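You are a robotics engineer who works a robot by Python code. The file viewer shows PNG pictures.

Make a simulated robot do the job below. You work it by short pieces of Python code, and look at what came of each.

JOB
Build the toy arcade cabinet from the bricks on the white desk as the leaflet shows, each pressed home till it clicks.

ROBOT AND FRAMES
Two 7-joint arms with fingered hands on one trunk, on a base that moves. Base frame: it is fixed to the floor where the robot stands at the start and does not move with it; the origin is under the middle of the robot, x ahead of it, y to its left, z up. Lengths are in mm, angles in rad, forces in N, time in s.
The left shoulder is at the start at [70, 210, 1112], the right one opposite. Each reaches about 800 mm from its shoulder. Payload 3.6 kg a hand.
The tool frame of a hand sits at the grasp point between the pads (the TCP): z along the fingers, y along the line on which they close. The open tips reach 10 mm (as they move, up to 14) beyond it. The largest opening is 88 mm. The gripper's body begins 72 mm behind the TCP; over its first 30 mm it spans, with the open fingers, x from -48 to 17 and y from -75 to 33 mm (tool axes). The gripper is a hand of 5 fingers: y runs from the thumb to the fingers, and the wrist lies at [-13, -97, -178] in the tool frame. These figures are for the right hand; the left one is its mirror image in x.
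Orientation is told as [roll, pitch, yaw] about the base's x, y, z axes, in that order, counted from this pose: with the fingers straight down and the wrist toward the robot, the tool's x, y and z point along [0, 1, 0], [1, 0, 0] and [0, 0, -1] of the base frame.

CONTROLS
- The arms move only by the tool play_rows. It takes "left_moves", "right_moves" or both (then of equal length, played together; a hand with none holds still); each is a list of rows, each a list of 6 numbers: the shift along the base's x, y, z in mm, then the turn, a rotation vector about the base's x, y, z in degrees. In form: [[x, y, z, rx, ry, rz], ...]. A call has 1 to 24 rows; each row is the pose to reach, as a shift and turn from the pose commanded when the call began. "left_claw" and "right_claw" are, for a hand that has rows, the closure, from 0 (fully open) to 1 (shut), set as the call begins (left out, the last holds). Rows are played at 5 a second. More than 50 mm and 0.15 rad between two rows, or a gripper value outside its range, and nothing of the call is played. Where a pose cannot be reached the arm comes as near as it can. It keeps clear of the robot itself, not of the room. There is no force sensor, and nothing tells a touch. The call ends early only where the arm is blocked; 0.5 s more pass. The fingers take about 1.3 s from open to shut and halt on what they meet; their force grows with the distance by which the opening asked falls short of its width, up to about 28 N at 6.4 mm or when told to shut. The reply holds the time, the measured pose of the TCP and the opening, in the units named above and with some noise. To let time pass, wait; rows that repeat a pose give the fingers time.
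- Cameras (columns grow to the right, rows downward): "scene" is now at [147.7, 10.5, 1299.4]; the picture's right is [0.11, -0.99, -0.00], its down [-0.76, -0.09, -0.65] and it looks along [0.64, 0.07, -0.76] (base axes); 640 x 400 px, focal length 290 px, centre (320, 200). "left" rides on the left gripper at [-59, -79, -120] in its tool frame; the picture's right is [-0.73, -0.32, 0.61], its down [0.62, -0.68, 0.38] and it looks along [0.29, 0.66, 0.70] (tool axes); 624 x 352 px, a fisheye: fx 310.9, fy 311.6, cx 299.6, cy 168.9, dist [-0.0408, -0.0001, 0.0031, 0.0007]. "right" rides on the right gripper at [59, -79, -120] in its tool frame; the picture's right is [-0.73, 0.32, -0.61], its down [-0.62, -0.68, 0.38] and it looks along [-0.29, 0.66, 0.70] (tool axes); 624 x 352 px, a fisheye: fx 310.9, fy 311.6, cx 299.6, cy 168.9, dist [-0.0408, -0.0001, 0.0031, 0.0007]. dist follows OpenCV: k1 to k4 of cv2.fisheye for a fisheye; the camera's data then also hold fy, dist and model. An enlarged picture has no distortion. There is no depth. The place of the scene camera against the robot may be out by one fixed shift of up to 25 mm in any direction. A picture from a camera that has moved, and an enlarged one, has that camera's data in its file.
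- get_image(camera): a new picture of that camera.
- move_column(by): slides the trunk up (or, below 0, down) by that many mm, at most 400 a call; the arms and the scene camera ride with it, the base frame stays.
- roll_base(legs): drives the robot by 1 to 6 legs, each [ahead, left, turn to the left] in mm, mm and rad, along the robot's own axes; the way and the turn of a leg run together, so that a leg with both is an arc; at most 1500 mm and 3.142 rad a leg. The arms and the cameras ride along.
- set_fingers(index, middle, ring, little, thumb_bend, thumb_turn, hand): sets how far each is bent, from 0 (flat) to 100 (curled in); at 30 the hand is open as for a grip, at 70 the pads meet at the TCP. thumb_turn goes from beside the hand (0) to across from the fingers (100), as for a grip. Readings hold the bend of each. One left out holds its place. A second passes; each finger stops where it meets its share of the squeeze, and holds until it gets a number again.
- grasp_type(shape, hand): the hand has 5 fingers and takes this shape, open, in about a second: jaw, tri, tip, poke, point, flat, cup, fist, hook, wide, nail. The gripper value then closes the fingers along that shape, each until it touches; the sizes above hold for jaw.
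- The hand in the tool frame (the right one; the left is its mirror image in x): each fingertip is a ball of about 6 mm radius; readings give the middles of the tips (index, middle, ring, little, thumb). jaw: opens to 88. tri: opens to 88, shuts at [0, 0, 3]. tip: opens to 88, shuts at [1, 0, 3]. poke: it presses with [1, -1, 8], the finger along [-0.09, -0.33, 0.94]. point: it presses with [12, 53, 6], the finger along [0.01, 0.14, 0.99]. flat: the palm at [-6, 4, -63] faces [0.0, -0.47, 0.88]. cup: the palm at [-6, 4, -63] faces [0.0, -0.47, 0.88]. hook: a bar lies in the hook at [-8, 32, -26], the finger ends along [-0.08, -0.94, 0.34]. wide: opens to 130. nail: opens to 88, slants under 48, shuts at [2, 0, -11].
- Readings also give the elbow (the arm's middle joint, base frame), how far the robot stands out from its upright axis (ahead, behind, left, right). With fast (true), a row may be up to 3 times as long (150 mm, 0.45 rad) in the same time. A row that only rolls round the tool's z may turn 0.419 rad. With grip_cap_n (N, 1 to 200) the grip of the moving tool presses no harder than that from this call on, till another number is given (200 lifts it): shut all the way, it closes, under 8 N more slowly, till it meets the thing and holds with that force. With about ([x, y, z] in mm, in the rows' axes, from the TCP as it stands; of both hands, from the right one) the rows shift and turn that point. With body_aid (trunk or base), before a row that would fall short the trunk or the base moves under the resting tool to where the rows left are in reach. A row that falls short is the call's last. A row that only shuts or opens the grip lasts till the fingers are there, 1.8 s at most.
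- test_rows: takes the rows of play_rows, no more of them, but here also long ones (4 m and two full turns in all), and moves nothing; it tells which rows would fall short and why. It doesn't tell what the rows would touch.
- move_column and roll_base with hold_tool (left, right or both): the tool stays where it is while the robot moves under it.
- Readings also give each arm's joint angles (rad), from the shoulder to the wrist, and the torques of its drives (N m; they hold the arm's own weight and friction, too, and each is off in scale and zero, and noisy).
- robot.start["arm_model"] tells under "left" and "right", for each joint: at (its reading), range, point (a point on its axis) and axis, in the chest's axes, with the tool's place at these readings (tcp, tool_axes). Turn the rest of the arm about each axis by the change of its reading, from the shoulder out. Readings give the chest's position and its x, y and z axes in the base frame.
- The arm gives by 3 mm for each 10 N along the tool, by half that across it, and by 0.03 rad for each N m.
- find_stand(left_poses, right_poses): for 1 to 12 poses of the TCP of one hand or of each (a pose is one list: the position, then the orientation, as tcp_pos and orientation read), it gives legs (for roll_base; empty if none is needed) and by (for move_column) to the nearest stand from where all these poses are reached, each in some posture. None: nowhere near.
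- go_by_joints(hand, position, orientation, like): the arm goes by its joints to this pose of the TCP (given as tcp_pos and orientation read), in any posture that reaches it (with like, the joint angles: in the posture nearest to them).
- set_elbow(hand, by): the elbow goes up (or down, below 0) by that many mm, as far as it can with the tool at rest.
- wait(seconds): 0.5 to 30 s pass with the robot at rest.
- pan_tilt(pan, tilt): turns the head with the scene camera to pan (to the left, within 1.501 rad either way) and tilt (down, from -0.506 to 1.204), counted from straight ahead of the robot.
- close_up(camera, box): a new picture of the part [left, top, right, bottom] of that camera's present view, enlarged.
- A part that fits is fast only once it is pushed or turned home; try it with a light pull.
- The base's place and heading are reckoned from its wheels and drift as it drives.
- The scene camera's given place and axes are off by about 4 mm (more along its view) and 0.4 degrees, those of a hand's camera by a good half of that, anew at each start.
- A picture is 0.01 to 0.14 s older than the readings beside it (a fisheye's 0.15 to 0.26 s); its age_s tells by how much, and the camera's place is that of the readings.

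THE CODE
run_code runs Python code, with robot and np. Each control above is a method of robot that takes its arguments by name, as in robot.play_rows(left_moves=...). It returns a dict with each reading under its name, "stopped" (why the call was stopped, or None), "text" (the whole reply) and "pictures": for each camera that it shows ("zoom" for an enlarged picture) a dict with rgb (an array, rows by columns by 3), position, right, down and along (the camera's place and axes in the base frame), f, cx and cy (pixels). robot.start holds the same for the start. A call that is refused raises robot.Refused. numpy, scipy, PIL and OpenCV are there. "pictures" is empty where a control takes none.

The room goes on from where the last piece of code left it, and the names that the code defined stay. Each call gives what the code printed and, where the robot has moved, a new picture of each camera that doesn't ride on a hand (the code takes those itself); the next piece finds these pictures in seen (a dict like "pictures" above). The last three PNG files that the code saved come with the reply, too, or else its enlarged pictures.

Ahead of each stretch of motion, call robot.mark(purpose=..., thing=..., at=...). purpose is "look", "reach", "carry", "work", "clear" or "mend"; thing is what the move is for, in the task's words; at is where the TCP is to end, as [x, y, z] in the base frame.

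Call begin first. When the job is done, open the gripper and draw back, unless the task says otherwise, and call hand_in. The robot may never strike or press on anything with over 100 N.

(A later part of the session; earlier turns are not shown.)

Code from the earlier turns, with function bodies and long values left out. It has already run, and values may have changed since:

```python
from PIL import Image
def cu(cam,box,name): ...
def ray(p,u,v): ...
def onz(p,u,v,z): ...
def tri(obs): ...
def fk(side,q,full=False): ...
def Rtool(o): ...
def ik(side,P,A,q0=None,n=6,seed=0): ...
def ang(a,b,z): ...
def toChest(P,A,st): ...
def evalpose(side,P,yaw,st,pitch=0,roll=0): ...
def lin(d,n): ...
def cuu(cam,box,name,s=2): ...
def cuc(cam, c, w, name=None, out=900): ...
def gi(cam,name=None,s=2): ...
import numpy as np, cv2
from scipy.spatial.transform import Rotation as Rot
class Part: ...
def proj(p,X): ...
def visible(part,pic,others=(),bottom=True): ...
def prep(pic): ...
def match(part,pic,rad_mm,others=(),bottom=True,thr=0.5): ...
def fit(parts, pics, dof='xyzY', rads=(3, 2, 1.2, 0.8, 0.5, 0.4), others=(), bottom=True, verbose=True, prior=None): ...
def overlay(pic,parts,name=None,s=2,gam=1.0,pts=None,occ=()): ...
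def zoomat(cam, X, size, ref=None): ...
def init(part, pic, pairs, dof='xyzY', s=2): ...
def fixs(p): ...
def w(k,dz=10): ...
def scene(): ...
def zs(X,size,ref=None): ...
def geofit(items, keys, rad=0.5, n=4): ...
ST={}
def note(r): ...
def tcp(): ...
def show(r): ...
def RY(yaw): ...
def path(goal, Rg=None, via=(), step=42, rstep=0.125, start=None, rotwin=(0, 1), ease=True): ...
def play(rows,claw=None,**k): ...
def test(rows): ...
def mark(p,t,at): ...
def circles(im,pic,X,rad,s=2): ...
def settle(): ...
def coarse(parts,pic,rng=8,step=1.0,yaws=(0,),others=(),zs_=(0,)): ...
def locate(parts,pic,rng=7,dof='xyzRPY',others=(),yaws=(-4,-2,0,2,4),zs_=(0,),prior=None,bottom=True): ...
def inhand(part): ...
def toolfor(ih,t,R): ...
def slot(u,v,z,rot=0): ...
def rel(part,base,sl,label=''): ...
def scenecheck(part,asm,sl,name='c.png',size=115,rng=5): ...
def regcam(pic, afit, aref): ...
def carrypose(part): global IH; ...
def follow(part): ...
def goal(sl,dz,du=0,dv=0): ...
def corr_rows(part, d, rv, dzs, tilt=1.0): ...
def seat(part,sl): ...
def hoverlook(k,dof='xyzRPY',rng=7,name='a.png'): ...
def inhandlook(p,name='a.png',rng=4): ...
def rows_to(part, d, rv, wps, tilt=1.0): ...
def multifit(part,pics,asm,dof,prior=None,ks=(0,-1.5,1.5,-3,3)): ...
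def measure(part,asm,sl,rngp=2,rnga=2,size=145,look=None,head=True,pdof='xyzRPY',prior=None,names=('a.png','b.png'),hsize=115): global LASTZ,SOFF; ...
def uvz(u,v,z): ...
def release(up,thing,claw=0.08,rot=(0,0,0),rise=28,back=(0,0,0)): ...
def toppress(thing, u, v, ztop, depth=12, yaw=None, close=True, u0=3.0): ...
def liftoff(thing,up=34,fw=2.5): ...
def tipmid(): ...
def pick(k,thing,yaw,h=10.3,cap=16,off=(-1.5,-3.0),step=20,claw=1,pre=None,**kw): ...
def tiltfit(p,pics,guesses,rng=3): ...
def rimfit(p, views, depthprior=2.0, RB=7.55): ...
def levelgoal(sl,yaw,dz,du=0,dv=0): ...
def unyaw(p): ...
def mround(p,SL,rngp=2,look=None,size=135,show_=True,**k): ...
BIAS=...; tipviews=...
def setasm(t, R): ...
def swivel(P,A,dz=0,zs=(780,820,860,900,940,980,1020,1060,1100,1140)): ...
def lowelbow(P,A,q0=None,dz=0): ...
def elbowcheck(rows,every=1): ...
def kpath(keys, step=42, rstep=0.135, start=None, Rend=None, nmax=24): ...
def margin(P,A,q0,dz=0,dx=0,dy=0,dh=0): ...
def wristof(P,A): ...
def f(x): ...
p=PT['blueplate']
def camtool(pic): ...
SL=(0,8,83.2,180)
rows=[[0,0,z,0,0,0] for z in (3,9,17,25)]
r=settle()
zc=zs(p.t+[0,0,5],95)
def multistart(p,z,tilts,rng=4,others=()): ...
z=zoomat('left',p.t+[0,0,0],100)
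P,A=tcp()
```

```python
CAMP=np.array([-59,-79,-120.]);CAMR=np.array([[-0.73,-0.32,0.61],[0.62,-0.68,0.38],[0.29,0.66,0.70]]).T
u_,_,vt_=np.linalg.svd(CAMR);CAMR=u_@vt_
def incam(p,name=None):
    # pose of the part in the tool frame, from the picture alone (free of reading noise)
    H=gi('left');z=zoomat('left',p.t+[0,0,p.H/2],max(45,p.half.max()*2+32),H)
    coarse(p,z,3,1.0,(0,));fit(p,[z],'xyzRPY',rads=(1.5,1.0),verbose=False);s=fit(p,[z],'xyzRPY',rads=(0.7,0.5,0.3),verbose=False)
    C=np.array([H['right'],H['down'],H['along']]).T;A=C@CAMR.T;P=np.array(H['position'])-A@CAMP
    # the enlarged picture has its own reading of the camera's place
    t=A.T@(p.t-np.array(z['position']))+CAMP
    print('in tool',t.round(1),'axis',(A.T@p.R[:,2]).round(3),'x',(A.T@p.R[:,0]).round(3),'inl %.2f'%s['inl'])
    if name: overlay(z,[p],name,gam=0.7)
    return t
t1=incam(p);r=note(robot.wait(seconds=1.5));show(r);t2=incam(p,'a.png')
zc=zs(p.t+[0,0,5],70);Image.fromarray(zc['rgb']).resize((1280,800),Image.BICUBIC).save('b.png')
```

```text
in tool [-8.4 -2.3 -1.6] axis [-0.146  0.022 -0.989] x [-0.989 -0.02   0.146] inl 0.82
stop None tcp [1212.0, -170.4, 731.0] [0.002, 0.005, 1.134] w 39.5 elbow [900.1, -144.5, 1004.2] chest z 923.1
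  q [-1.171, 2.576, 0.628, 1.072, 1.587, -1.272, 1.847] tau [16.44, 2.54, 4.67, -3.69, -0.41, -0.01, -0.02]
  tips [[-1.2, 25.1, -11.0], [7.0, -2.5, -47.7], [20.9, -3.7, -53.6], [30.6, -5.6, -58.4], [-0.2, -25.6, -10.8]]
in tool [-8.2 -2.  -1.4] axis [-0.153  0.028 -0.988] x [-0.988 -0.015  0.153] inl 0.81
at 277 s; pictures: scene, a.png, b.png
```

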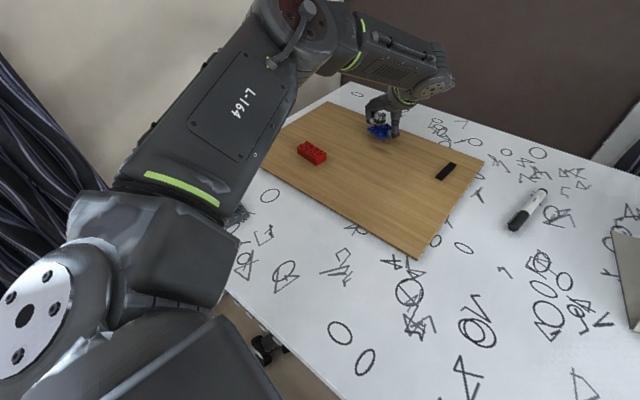

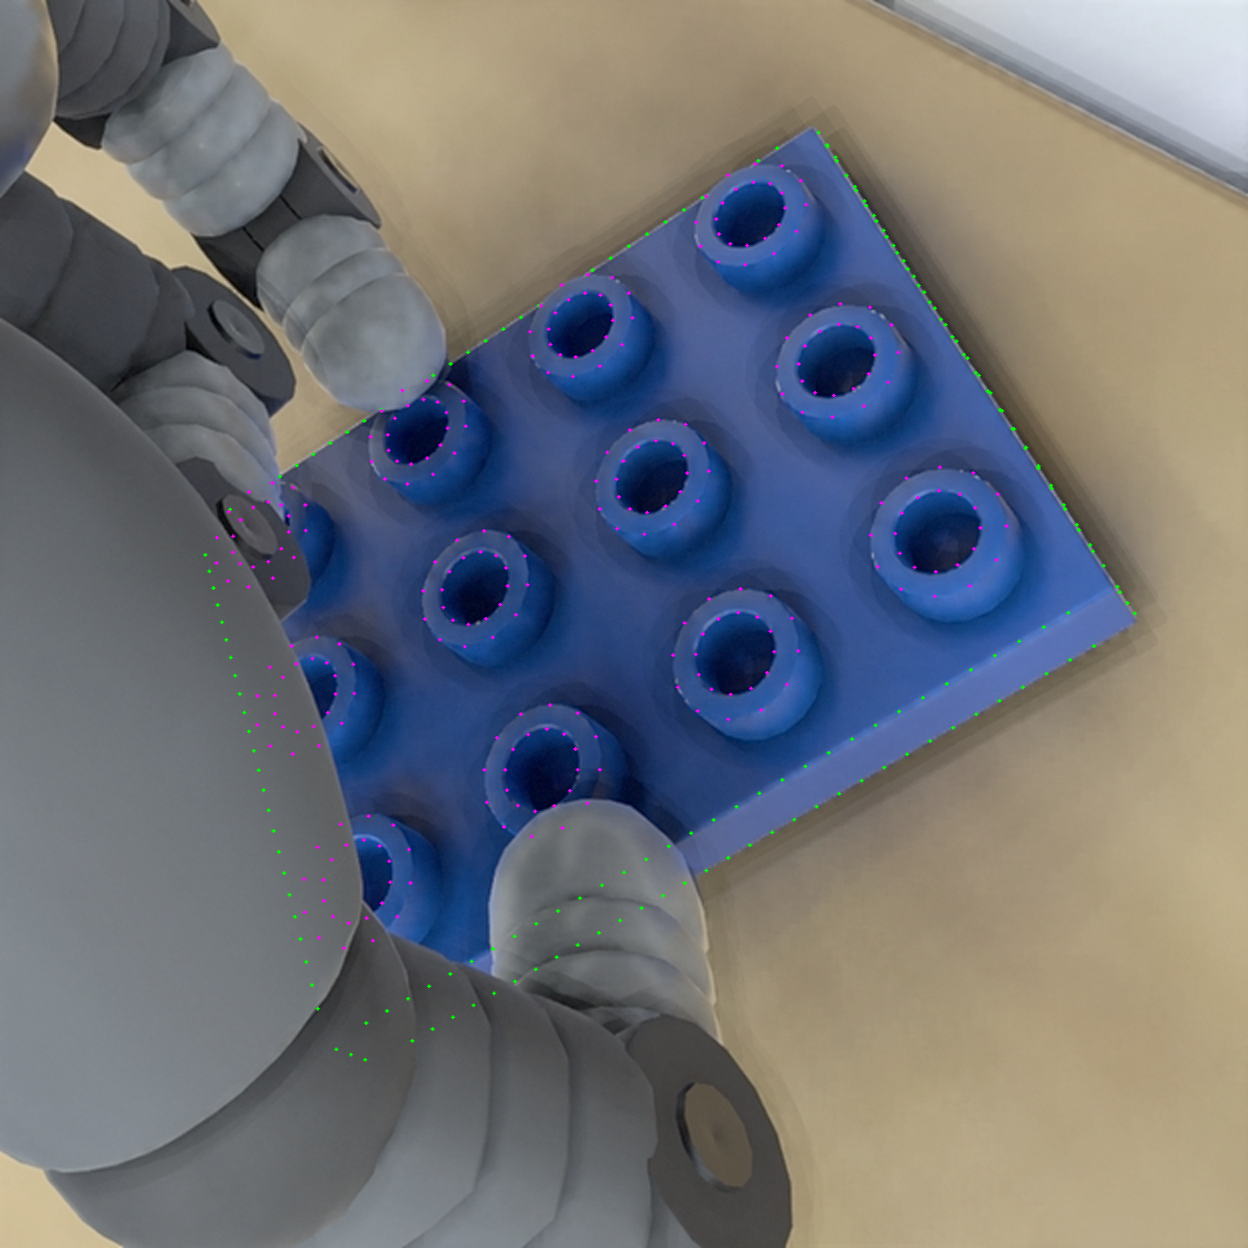

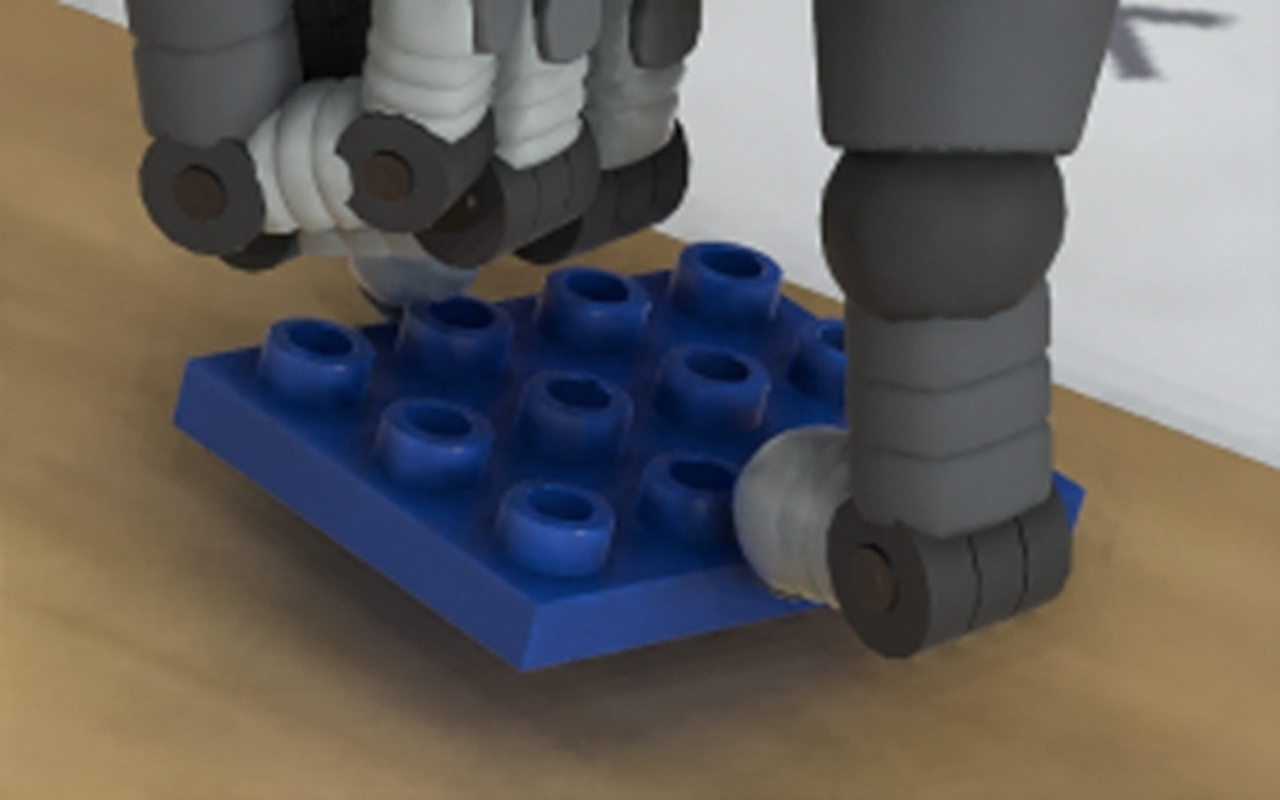

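```python
P,A=tcp();carrypose(p)
mark('mend','blue 3x4 plate',P+[-80,-12,-9])
rows=[[-80*f,-12*f,z,0,0,0] for f,z in ((0.08,1.5),(0.22,3),(0.42,3),(0.62,3),(0.8,2),(0.94,-1),(1,-5),(1,-9))]
if test(rows+[[-73,-15,-19,0,0,0]]):
    r=play(rows);r=settle();show(r);follow(p)
    z=zoomat('left',p.t,100);multistart(p,z,[A[:,1]*a for a in (0,-4,-8)]);overlay(z,[p],'a.png',gam=0.7);incam(p)
    print('corners z',[(p.t+p.R@[a*31.7,b*23.7,0])[2].round(1) for a in (-1,1) for b in (-1,1)])
    zc=zs(p.t+[0,0,5],80);Image.fromarray(zc['rgb']).resize((1280,800),Image.BICUBIC).save('b.png')
```

```text
every row is in reach
left fingertips at the last pose, as now bent (base frame): [[1150.0, -161.0, 722.0], [1131.0, -182.0, 759.0], [1118.0, -178.0, 764.0], [1108.0, -176.0, 769.0], [1127.0, -207.0, 722.0]]
stop None tcp [1131.6, -181.2, 722.3] [0.0, 0.003, 1.132] w 37.5 elbow [876.4, -106.2, 1047.4] chest z 925.9
  q [-0.967, 2.482, 0.508, 1.566, 1.503, -1.279, 2.162] tau [12.5, 3.52, 5.17, -2.33, 0.02, -0.11, 0.01]
  tips [[-1.2, 23.0, -11.2], [7.0, -2.5, -47.7], [20.9, -3.7, -53.6], [30.6, -5.6, -58.4], [-0.7, -25.1, -11.9]]
stop None tcp [1131.5, -181.2, 722.2] [0.002, 0.003, 1.132] w 37.5 elbow [875.2, -107.0, 1049.6] chest z 925.9
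  q [-0.967, 2.482, 0.508, 1.564, 1.504, -1.279, 2.161] tau [12.38, 3.09, 4.98, -2.45, 0.0, 0.01, 0.03]
  tips [[-1.2, 23.0, -11.2], [7.0, -2.5, -47.7], [20.9, -3.7, -53.6], [30.6, -5.6, -58.4], [0.2, -26.2, -11.8]]
pos [1139.17 -190.53  723.79] yaw,pitch,roll [-25.68   0.17  -0.2 ] inl 0.85 med 0.064
in tool [-10.   -3.8  -0.5] axis [-0.003  0.    -1.   ] x [-1.    -0.007  0.003] inl 0.84
corners z [np.float64(724.0), np.float64(723.7), np.float64(723.8), np.float64(723.5)]
at 279 s; pictures: scene, a.png, b.png
```

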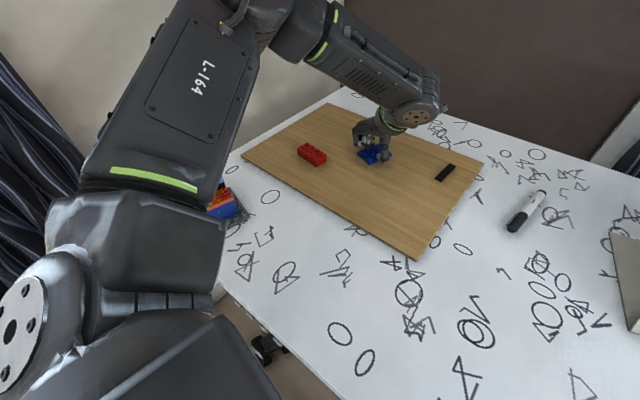

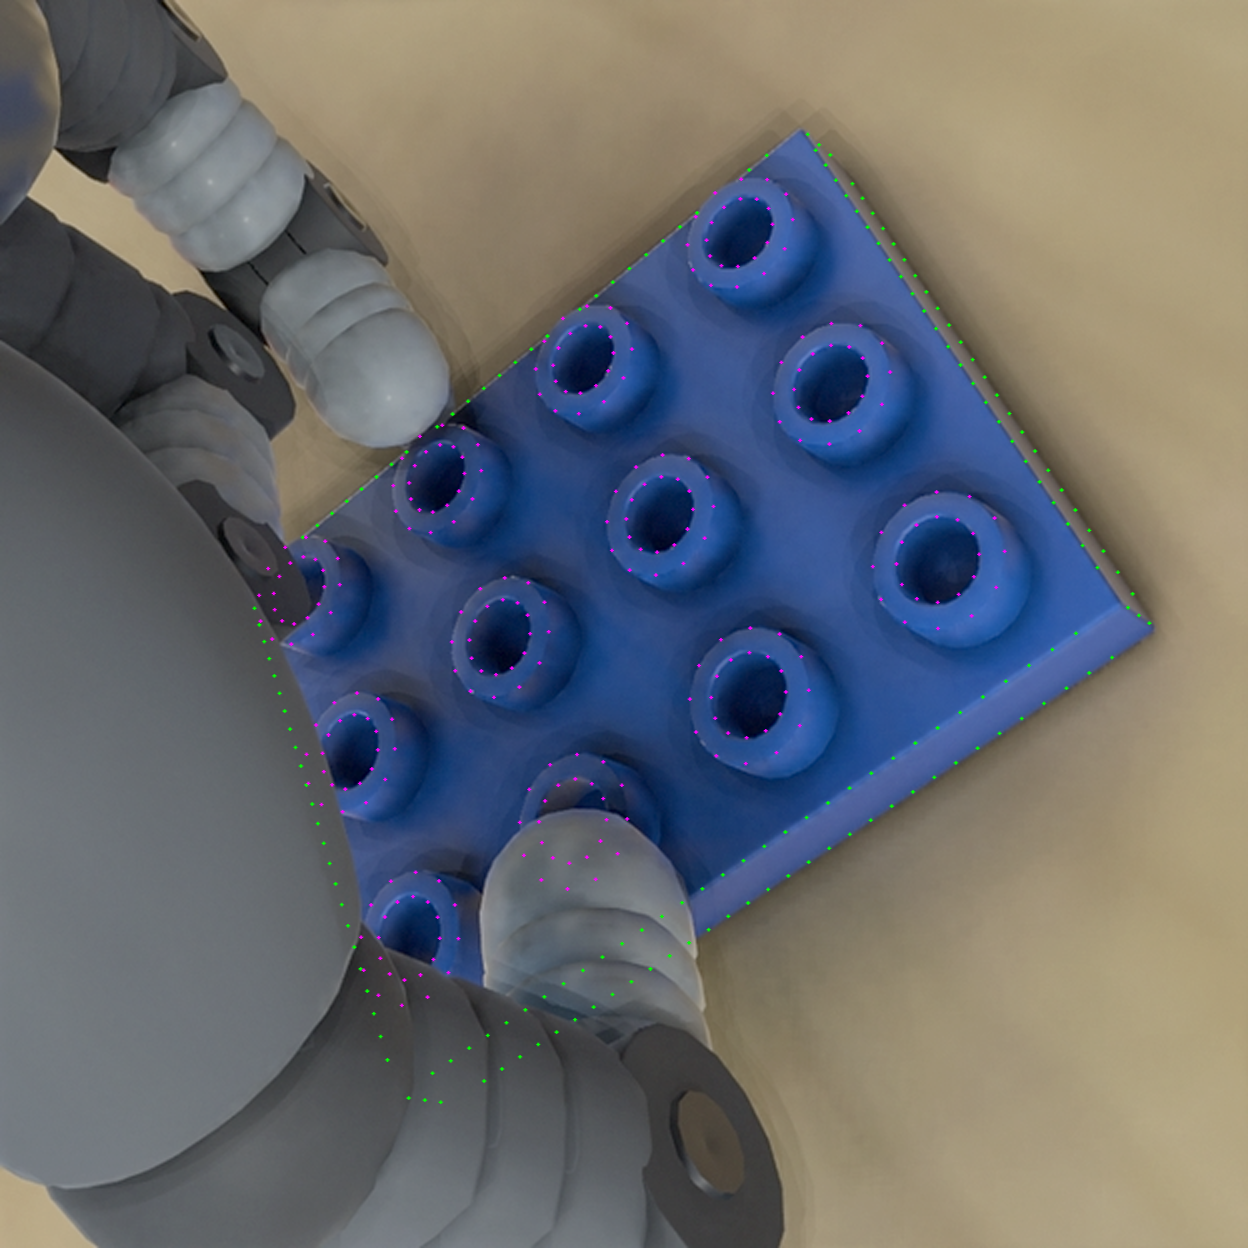

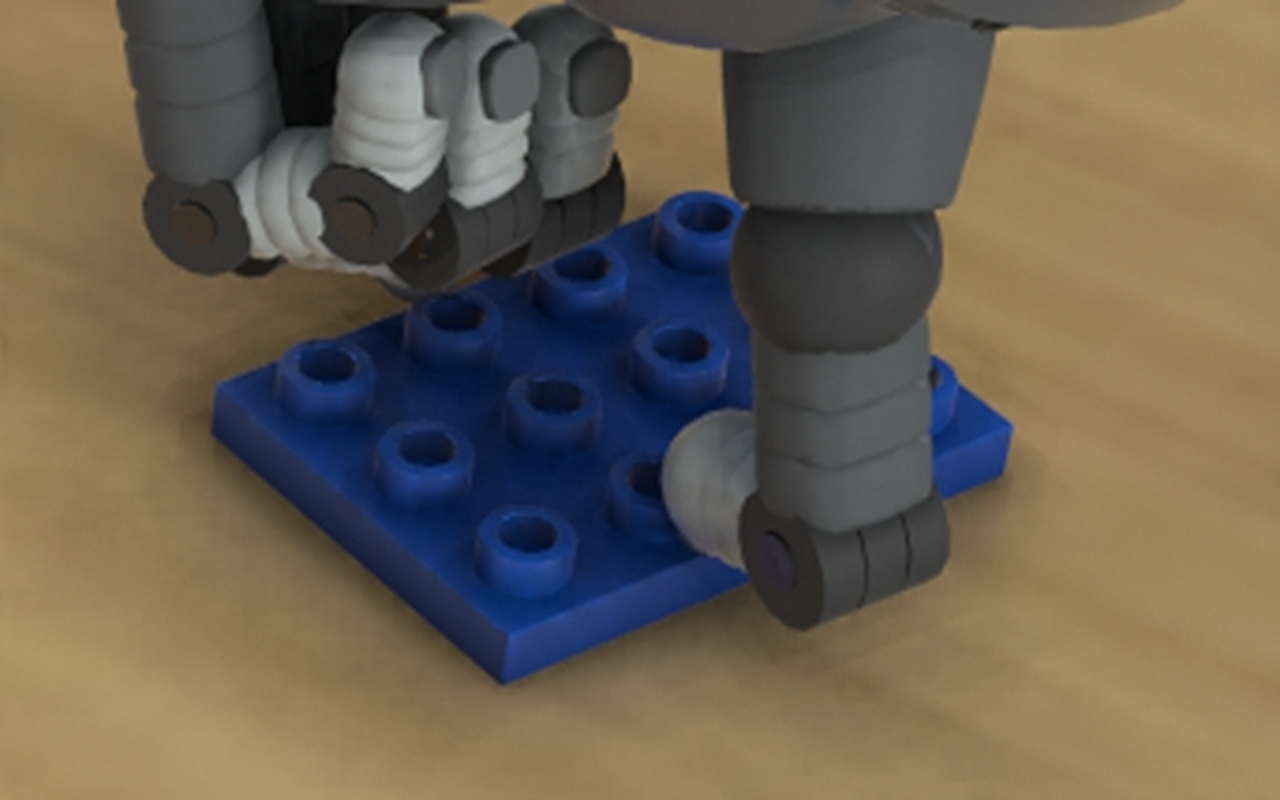

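```python
P,A=tcp();s=A@np.array([-5.8,0,0]);s[2]=0
mark('reach','blue 3x4 plate',P+s-[0,0,2.7])
r=play([[0,0,0,0,0,0],list(s*0.5)+[0,0,0],list(s+[0,0,-0.8])+[0,0,0],list(s+[0,0,-2.7])+[0,0,0]],claw=0.52);r=settle();show(r)
t=incam(p,'c.png');print('tips',(np.array(ST['left_fingertips'])[[0,4]]+BIAS-t).round(1))
Z1,Z2=tipviews(p,size=80,hz=8)
```

```text
stop None tcp [1137.4, -183.8, 720.3] [-0.001, 0.007, 1.135] w 42.3 elbow [879.3, -111.8, 1045.0] chest z 927.0
  q [-0.99, 2.496, 0.517, 1.531, 1.513, -1.272, 2.149] tau [12.42, 3.01, 4.93, -2.88, -0.14, 0.32, 0.03]
  tips [[-0.7, 27.8, -11.2], [6.5, -3.2, -39.3], [21.3, -6.8, -46.2], [29.5, -6.4, -51.8], [1.3, -26.8, -12.5]]
stop None tcp [1137.5, -183.6, 720.6] [-0.001, 0.008, 1.133] w 41.8 elbow [879.3, -111.8, 1045.0] chest z 927.0
  q [-0.99, 2.494, 0.517, 1.529, 1.515, -1.272, 2.147] tau [12.4, 2.85, 4.82, -2.2, 0.1, 0.38, 0.05]
  tips [[-0.7, 27.8, -11.2], [6.5, -3.2, -39.3], [21.3, -6.8, -46.2], [29.5, -6.4, -51.8], [0.1, -26.9, -11.1]]
in tool [-3.9 -3.6 -3.3] axis [-0.004 -0.009 -1.   ] x [-1.    -0.009  0.004] inl 0.74
tips [[ -0.6  29.7 -12.8]
 [  0.2 -25.  -12.7]]
fit pos [1135.19 -188.95  724.21] yaw,pitch,roll [-25.73   0.21   0.03] inl 0.64 med 0.117 N 445 sd [0.06 0.05]
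tips rel part [[ -0.7  31.4 -12.5]
 [  0.1 -23.3 -12.4]]
at 281 s; pictures: scene, c.png, a.png, b.png
```

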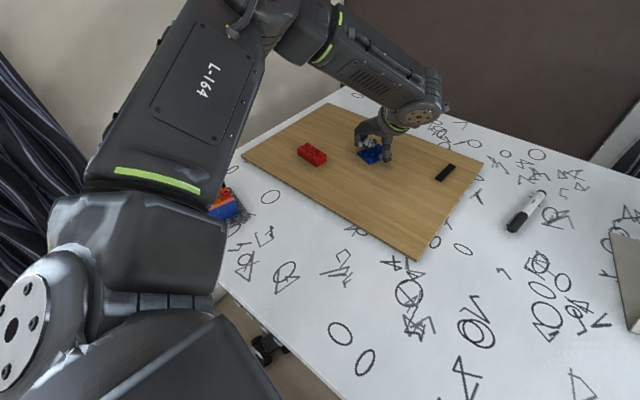

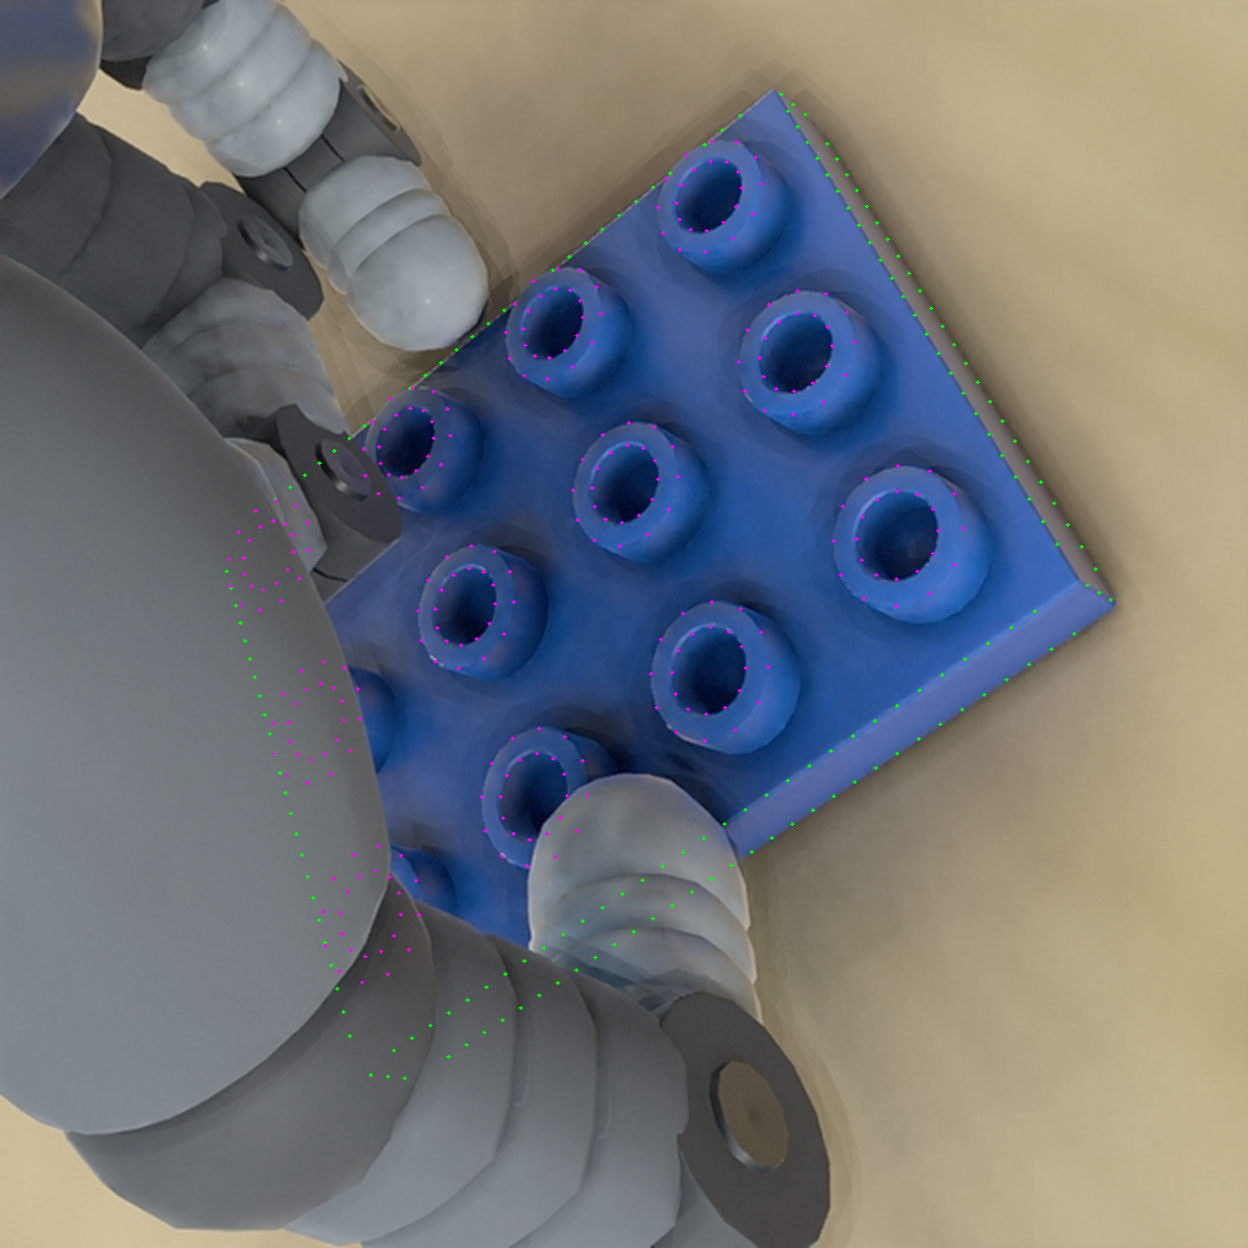

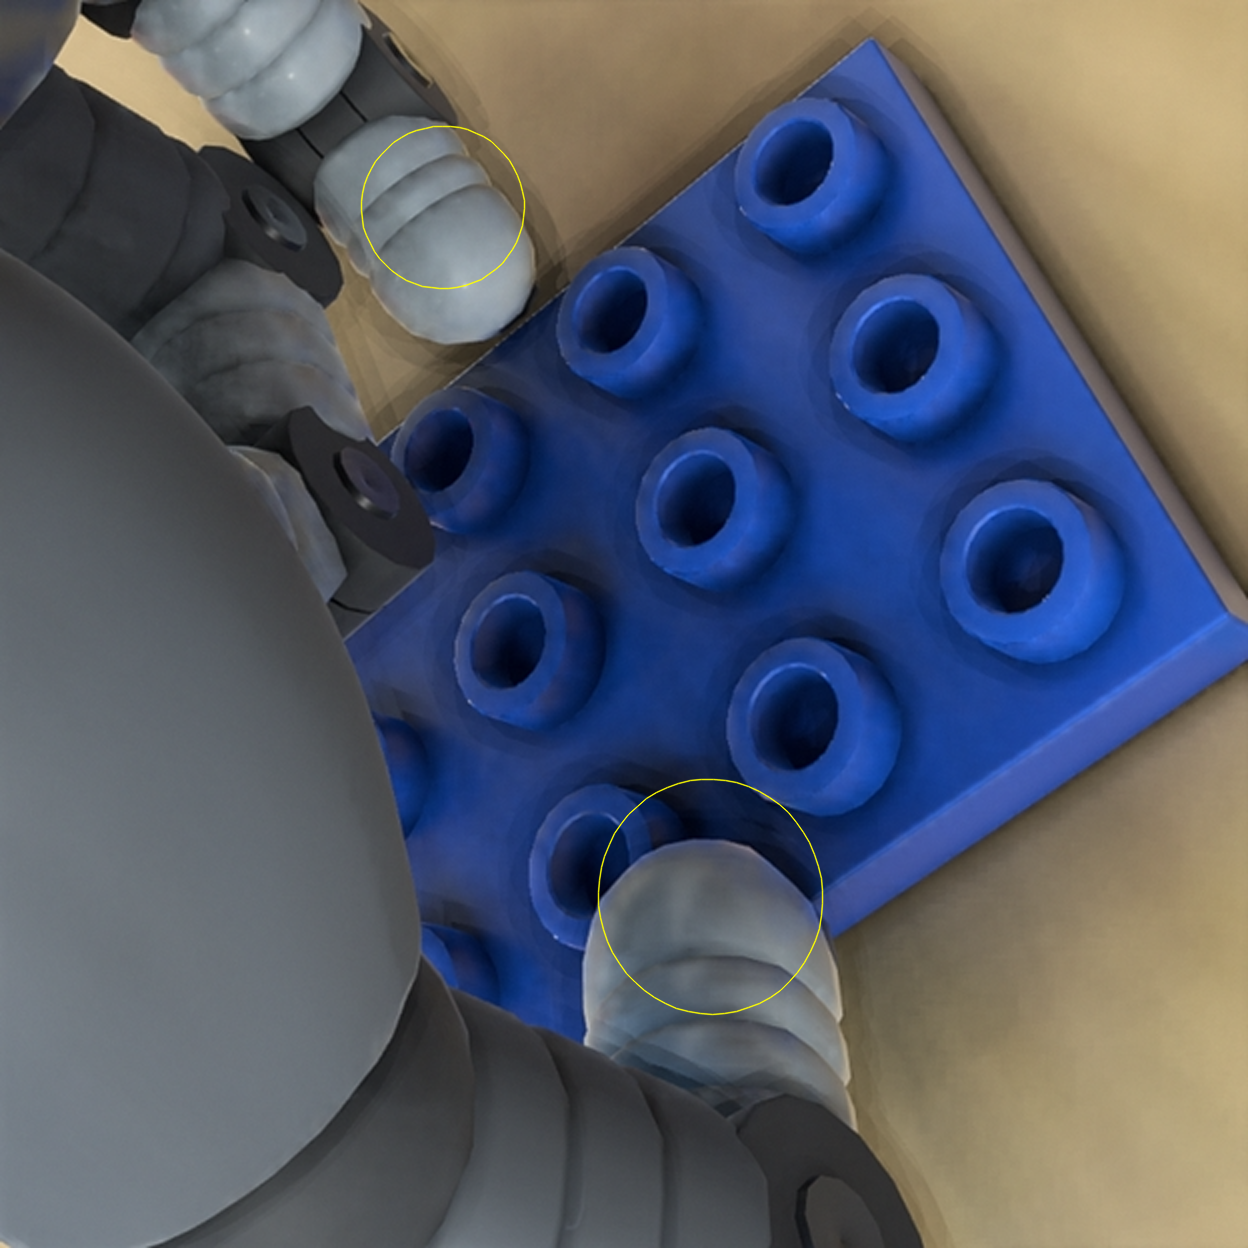

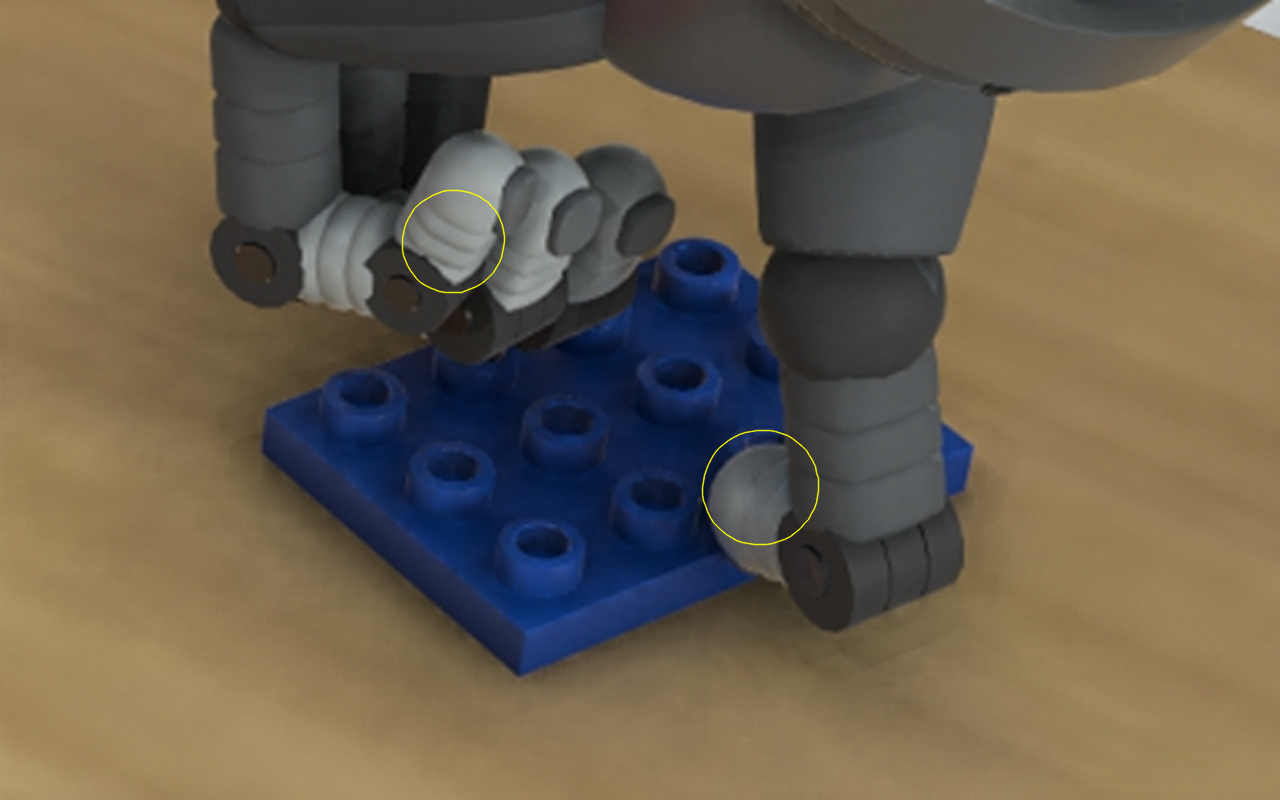

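```python
print(tcp())
```

```text
(array([1137.5, -183.6,  720.6]), array([[-0.90569104,  0.42393109, -0.00248583],
       [ 0.4239372 ,  0.90565912, -0.00766937],
       [-0.00099997, -0.00799991, -0.9999675 ]]))
at 281 s; pictures: none, as the robot has not moved
```

```python
print(p, SL)
z,zc=tipviews(p,60,8)
print(ST.get('left_fingertips'), ST.get('left_opening'))
print([k for k in ST.keys()])
```

```text
pos [1138.68 -189.99  724.21] yaw,pitch,roll [-25.73   0.21   0.03] (0, 8, 83.2, 180)
fit pos [1135.12 -188.92  724.21] yaw,pitch,roll [-25.73   0.21   0.03] inl 0.68 med 0.098 N 445 sd [0.06 0.05]
tips rel part [[ -0.7  31.4 -12.5]
 [  0.1 -23.3 -12.4]]
[[-0.7, 27.8, -11.2], [6.5, -3.2, -39.3], [21.3, -6.8, -46.2], [29.5, -6.4, -51.8], [0.1, -26.9, -11.1]] None
['stopped', 'text', 't', 'left_tcp_pos', 'left_orientation', 'left_width', 'left_shape', 'left_bend', 'left_fingertips', 'left_joint angles', 'left_joint torques', 'left_elbow', 'right_tcp_pos', 'right_orientation', 'right_width', 'right_shape', 'right_bend', 'right_fingertips', 'right_joint angles', 'right_joint torques', 'right_elbow', 'trunk travel left (down, up)', 'robot x, y, heading', 'stands out', 'chest position', 'chest axes', 'head pan, tilt', 'pictures', "left joints allow a turn about the tool's z of"]
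at 281 s; pictures: a.png, b.png
```

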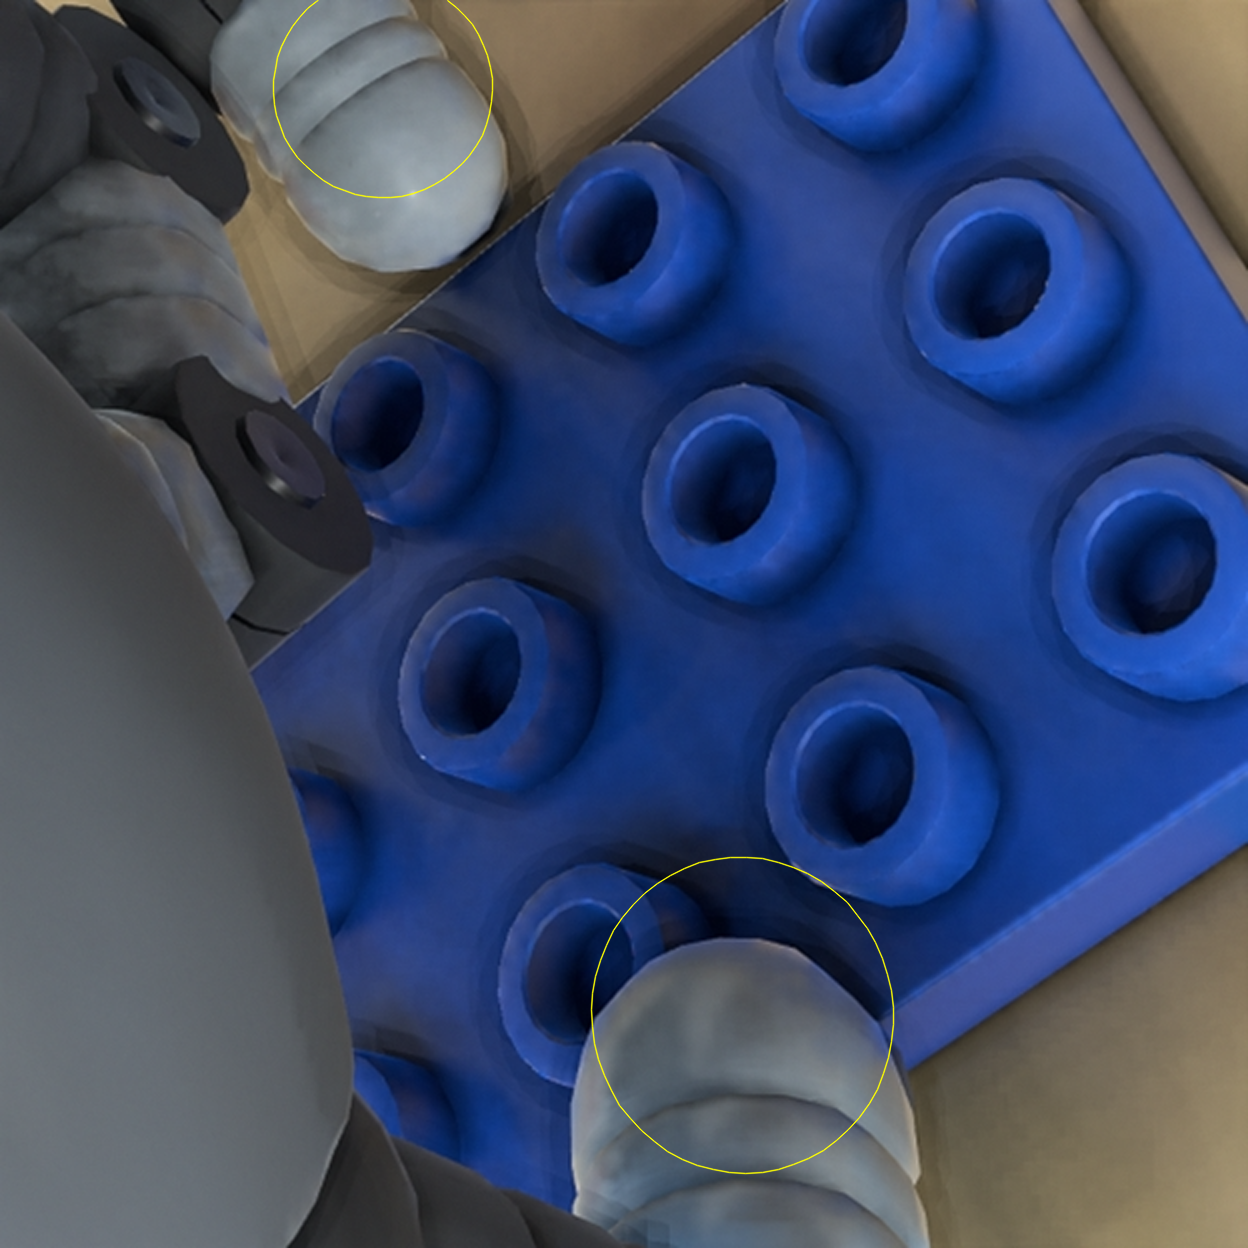

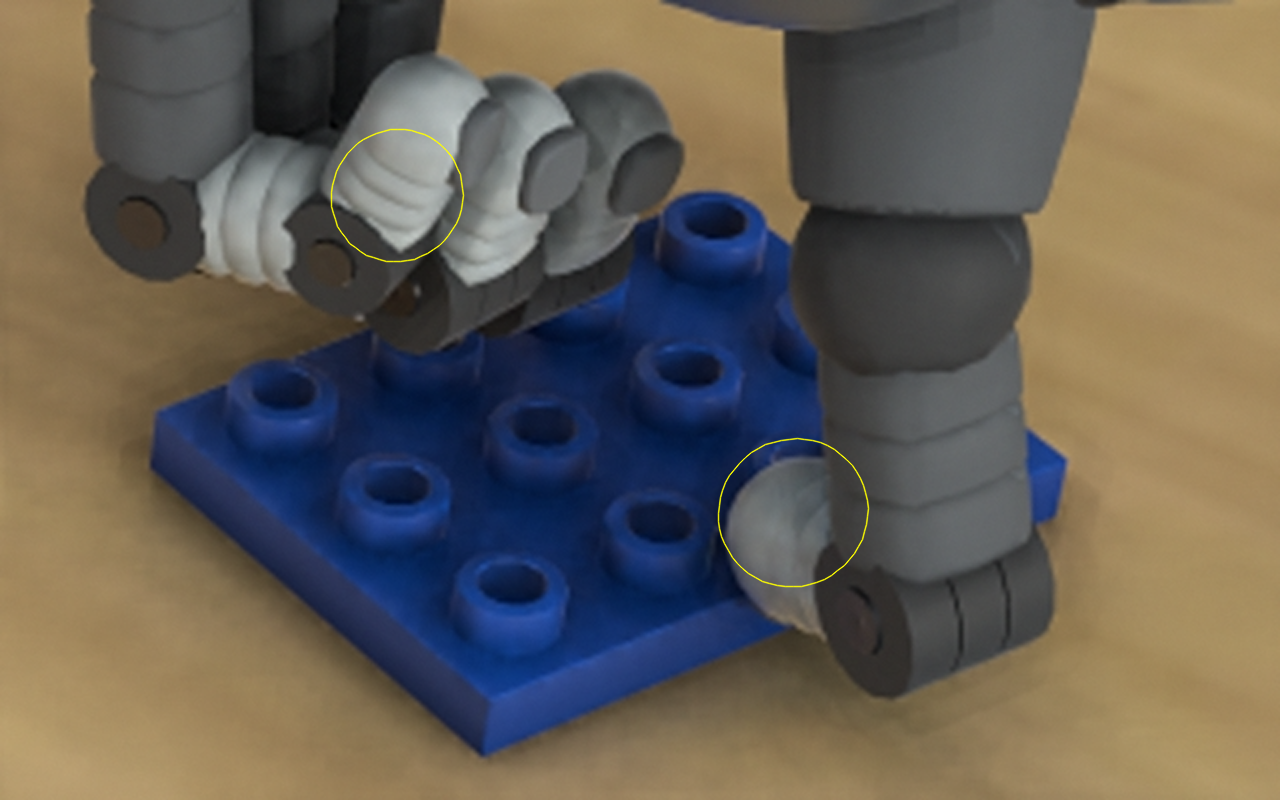

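```python
mark('reach','blue 3x4 plate',tcp()[0])
r=play([[0]*6],claw=1,grip_cap_n=5)
r=settle();show(r)
t=incam(p)
z,zc=tipviews(p,60,8)
print(ST['left_fingertips'],ST['left_width'])
```

```text
stop None tcp [1137.1, -181.7, 721.1] [-0.001, 0.005, 1.134] w 38.1 elbow [879.3, -111.8, 1045.0] chest z 926.9
  q [-0.99, 2.496, 0.517, 1.529, 1.511, -1.272, 2.149] tau [12.22, 2.99, 5.12, -1.81, 0.23, 0.37, -0.03]
  tips [[-1.3, 24.7, -10.4], [7.1, -3.3, -43.8], [21.3, -5.3, -48.4], [29.6, -7.0, -54.2], [0.5, -25.0, -12.3]]
stop None tcp [1137.1, -181.7, 721.1] [-0.003, 0.005, 1.134] w 38.0 elbow [879.3, -111.8, 1045.0] chest z 926.9
  q [-0.99, 2.496, 0.515, 1.529, 1.511, -1.272, 2.15] tau [12.44, 3.58, 5.2, -1.89, 0.26, 0.34, 0.0]
  tips [[-1.3, 24.7, -10.4], [6.8, -3.0, -46.9], [21.6, -6.0, -52.2], [29.5, -6.1, -56.5], [0.5, -25.0, -12.3]]
in tool [-3.8 -5.1 -3.7] axis [-0.007 -0.005 -1.   ] x [-1.    -0.014  0.007] inl 0.73
fit pos [1135.46 -189.25  723.43] yaw,pitch,roll [-25.87   0.29  -0.  ] inl 0.67 med 0.130 N 445 sd [0.06 0.05]
tips rel part [[  0.7  30.1 -13. ]
 [  2.5 -19.6 -14.9]]
[[-1.3, 24.7, -10.4], [6.8, -3.0, -46.9], [21.6, -6.0, -52.2], [29.5, -6.1, -56.5], [0.5, -25.0, -12.3]] 38.0
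at 283 s; pictures: scene, a.png, b.png
```

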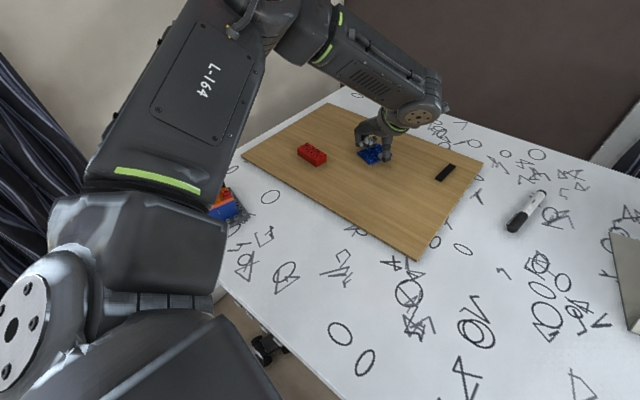

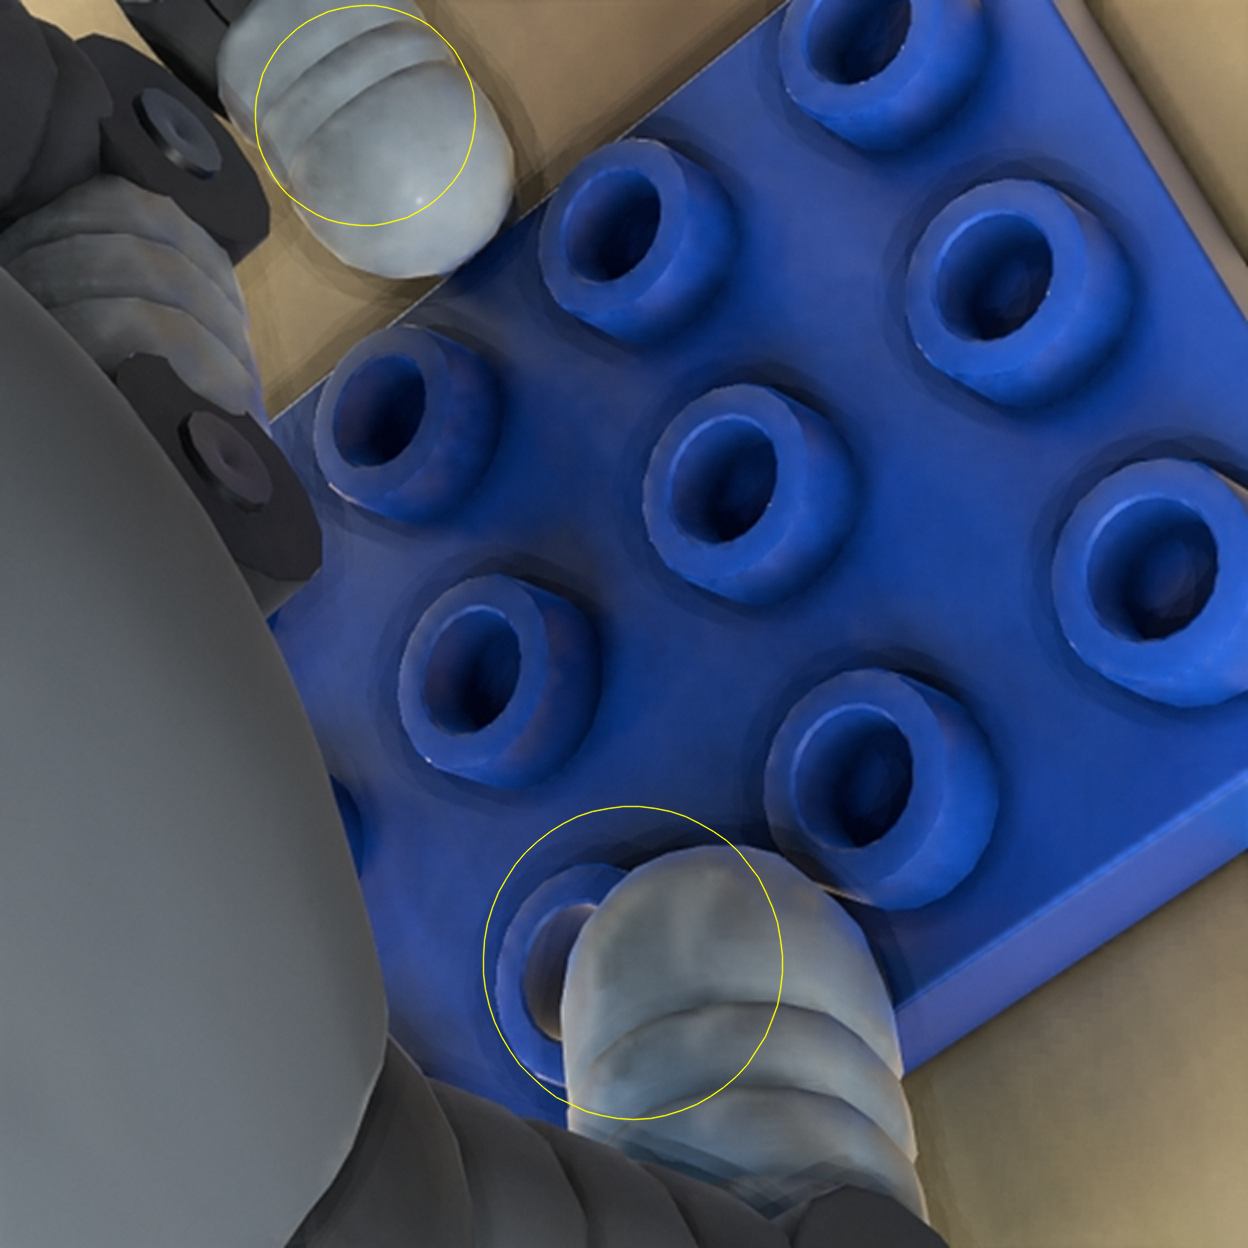

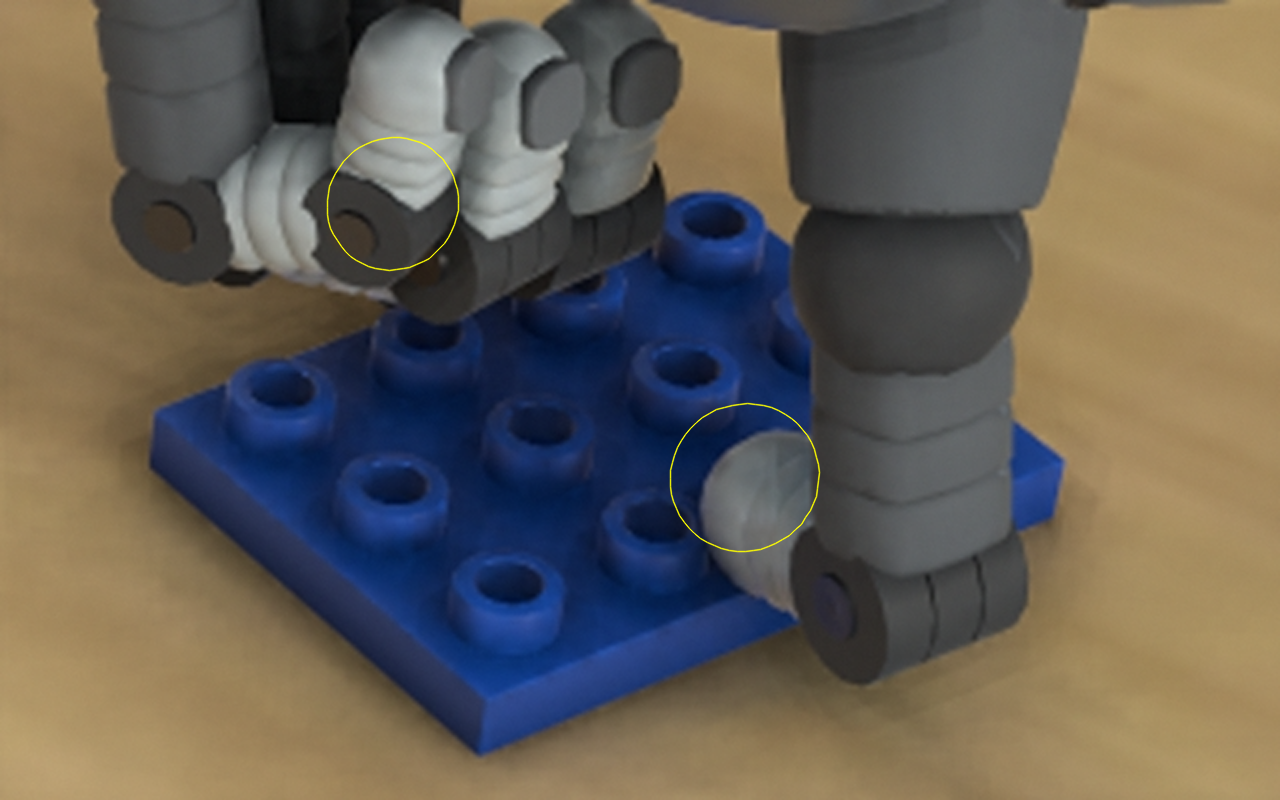

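```python
def rayof(pic,u,v):
    d=np.array(pic['along'])+np.array(pic['right'])*(u-pic['cx'])/pic['f']+np.array(pic['down'])*(v-pic['cy'])/pic['f']
    return np.array(pic['position']),d/np.linalg.norm(d)
p4=p.copy();fit(p4,[z],'xyzRPY',rads=(1.5,1.0,0.7,0.5,0.3))
P,A=tcp()
o1,d1=rayof(z,728/2,1012/2);o2,d2=rayof(zc,778/2,508/2)
o1=o1-p4.t+p.t
M=np.array([d1,-d2]).T;s=np.linalg.lstsq(M,o2-o1,rcond=None)[0]
Tt=(o1+d1*s[0]+o2+d2*s[1])/2;print('miss',np.linalg.norm(o1+d1*s[0]-o2-d2*s[1]),'thumb rel part',((Tt-p.t)@p.R).round(1), 'dist',s, 'rad',166/2/z['f']*s[0],76/2/zc['f']*s[1])
o3,d3=rayof(z,408/2,172/2);o3=o3-p4.t+p.t
for s3 in np.arange(140,175,2.): 
    X=o3+d3*s3;print(s3,((X-p.t)@p.R).round(1),'r',round(106/2/z['f']*s3*np.dot(d3,z['along'])**1.5,2),'gap',np.linalg.norm(X-Tt).round(1))
```

```text
fit pos [1139.39 -190.54  723.34] yaw,pitch,roll [-2.596e+01  1.400e-01 -2.000e-02] inl 0.72 med 0.043 N 375 sd [0.06 0.2  0.24 0.24 0.3  0.16]
miss 0.47608167298315124 thumb rel part [ -0.4 -22.5  12.7] dist [128.46370931 653.65086473] rad 7.191264499126536 6.680311134308158
140.0 [ 4.7 16.6 21.8] r 4.99 gap 40.5
142.0 [ 3.9 17.9 20.4] r 5.06 gap 41.4
144.0 [ 3.2 19.1 19.1] r 5.13 gap 42.3
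146.0 [ 2.5 20.4 17.7] r 5.2 gap 43.3
148.0 [ 1.8 21.7 16.4] r 5.27 gap 44.4
150.0 [ 1. 23. 15.] r 5.34 gap 45.6
152.0 [ 0.3 24.2 13.6] r 5.41 gap 46.8
154.0 [-0.4 25.5 12.3] r 5.48 gap 48.1
156.0 [-1.1 26.8 10.9] r 5.56 gap 49.4
158.0 [-1.9 28.1  9.6] r 5.63 gap 50.7
160.0 [-2.6 29.3  8.2] r 5.7 gap 52.1
162.0 [-3.3 30.6  6.8] r 5.77 gap 53.6
164.0 [-4.  31.9  5.5] r 5.84 gap 55.0
166.0 [-4.8 33.2  4.1] r 5.91 gap 56.5
168.0 [-5.5 34.4  2.8] r 5.98 gap 58.1
170.0 [-6.2 35.7  1.4] r 6.05 gap 59.6
172.0 [-6.9 37.   0. ] r 6.13 gap 61.2
174.0 [-7.7 38.2 -1.3] r 6.2 gap 62.8
at 283 s; pictures: none, as the robot has not moved
```

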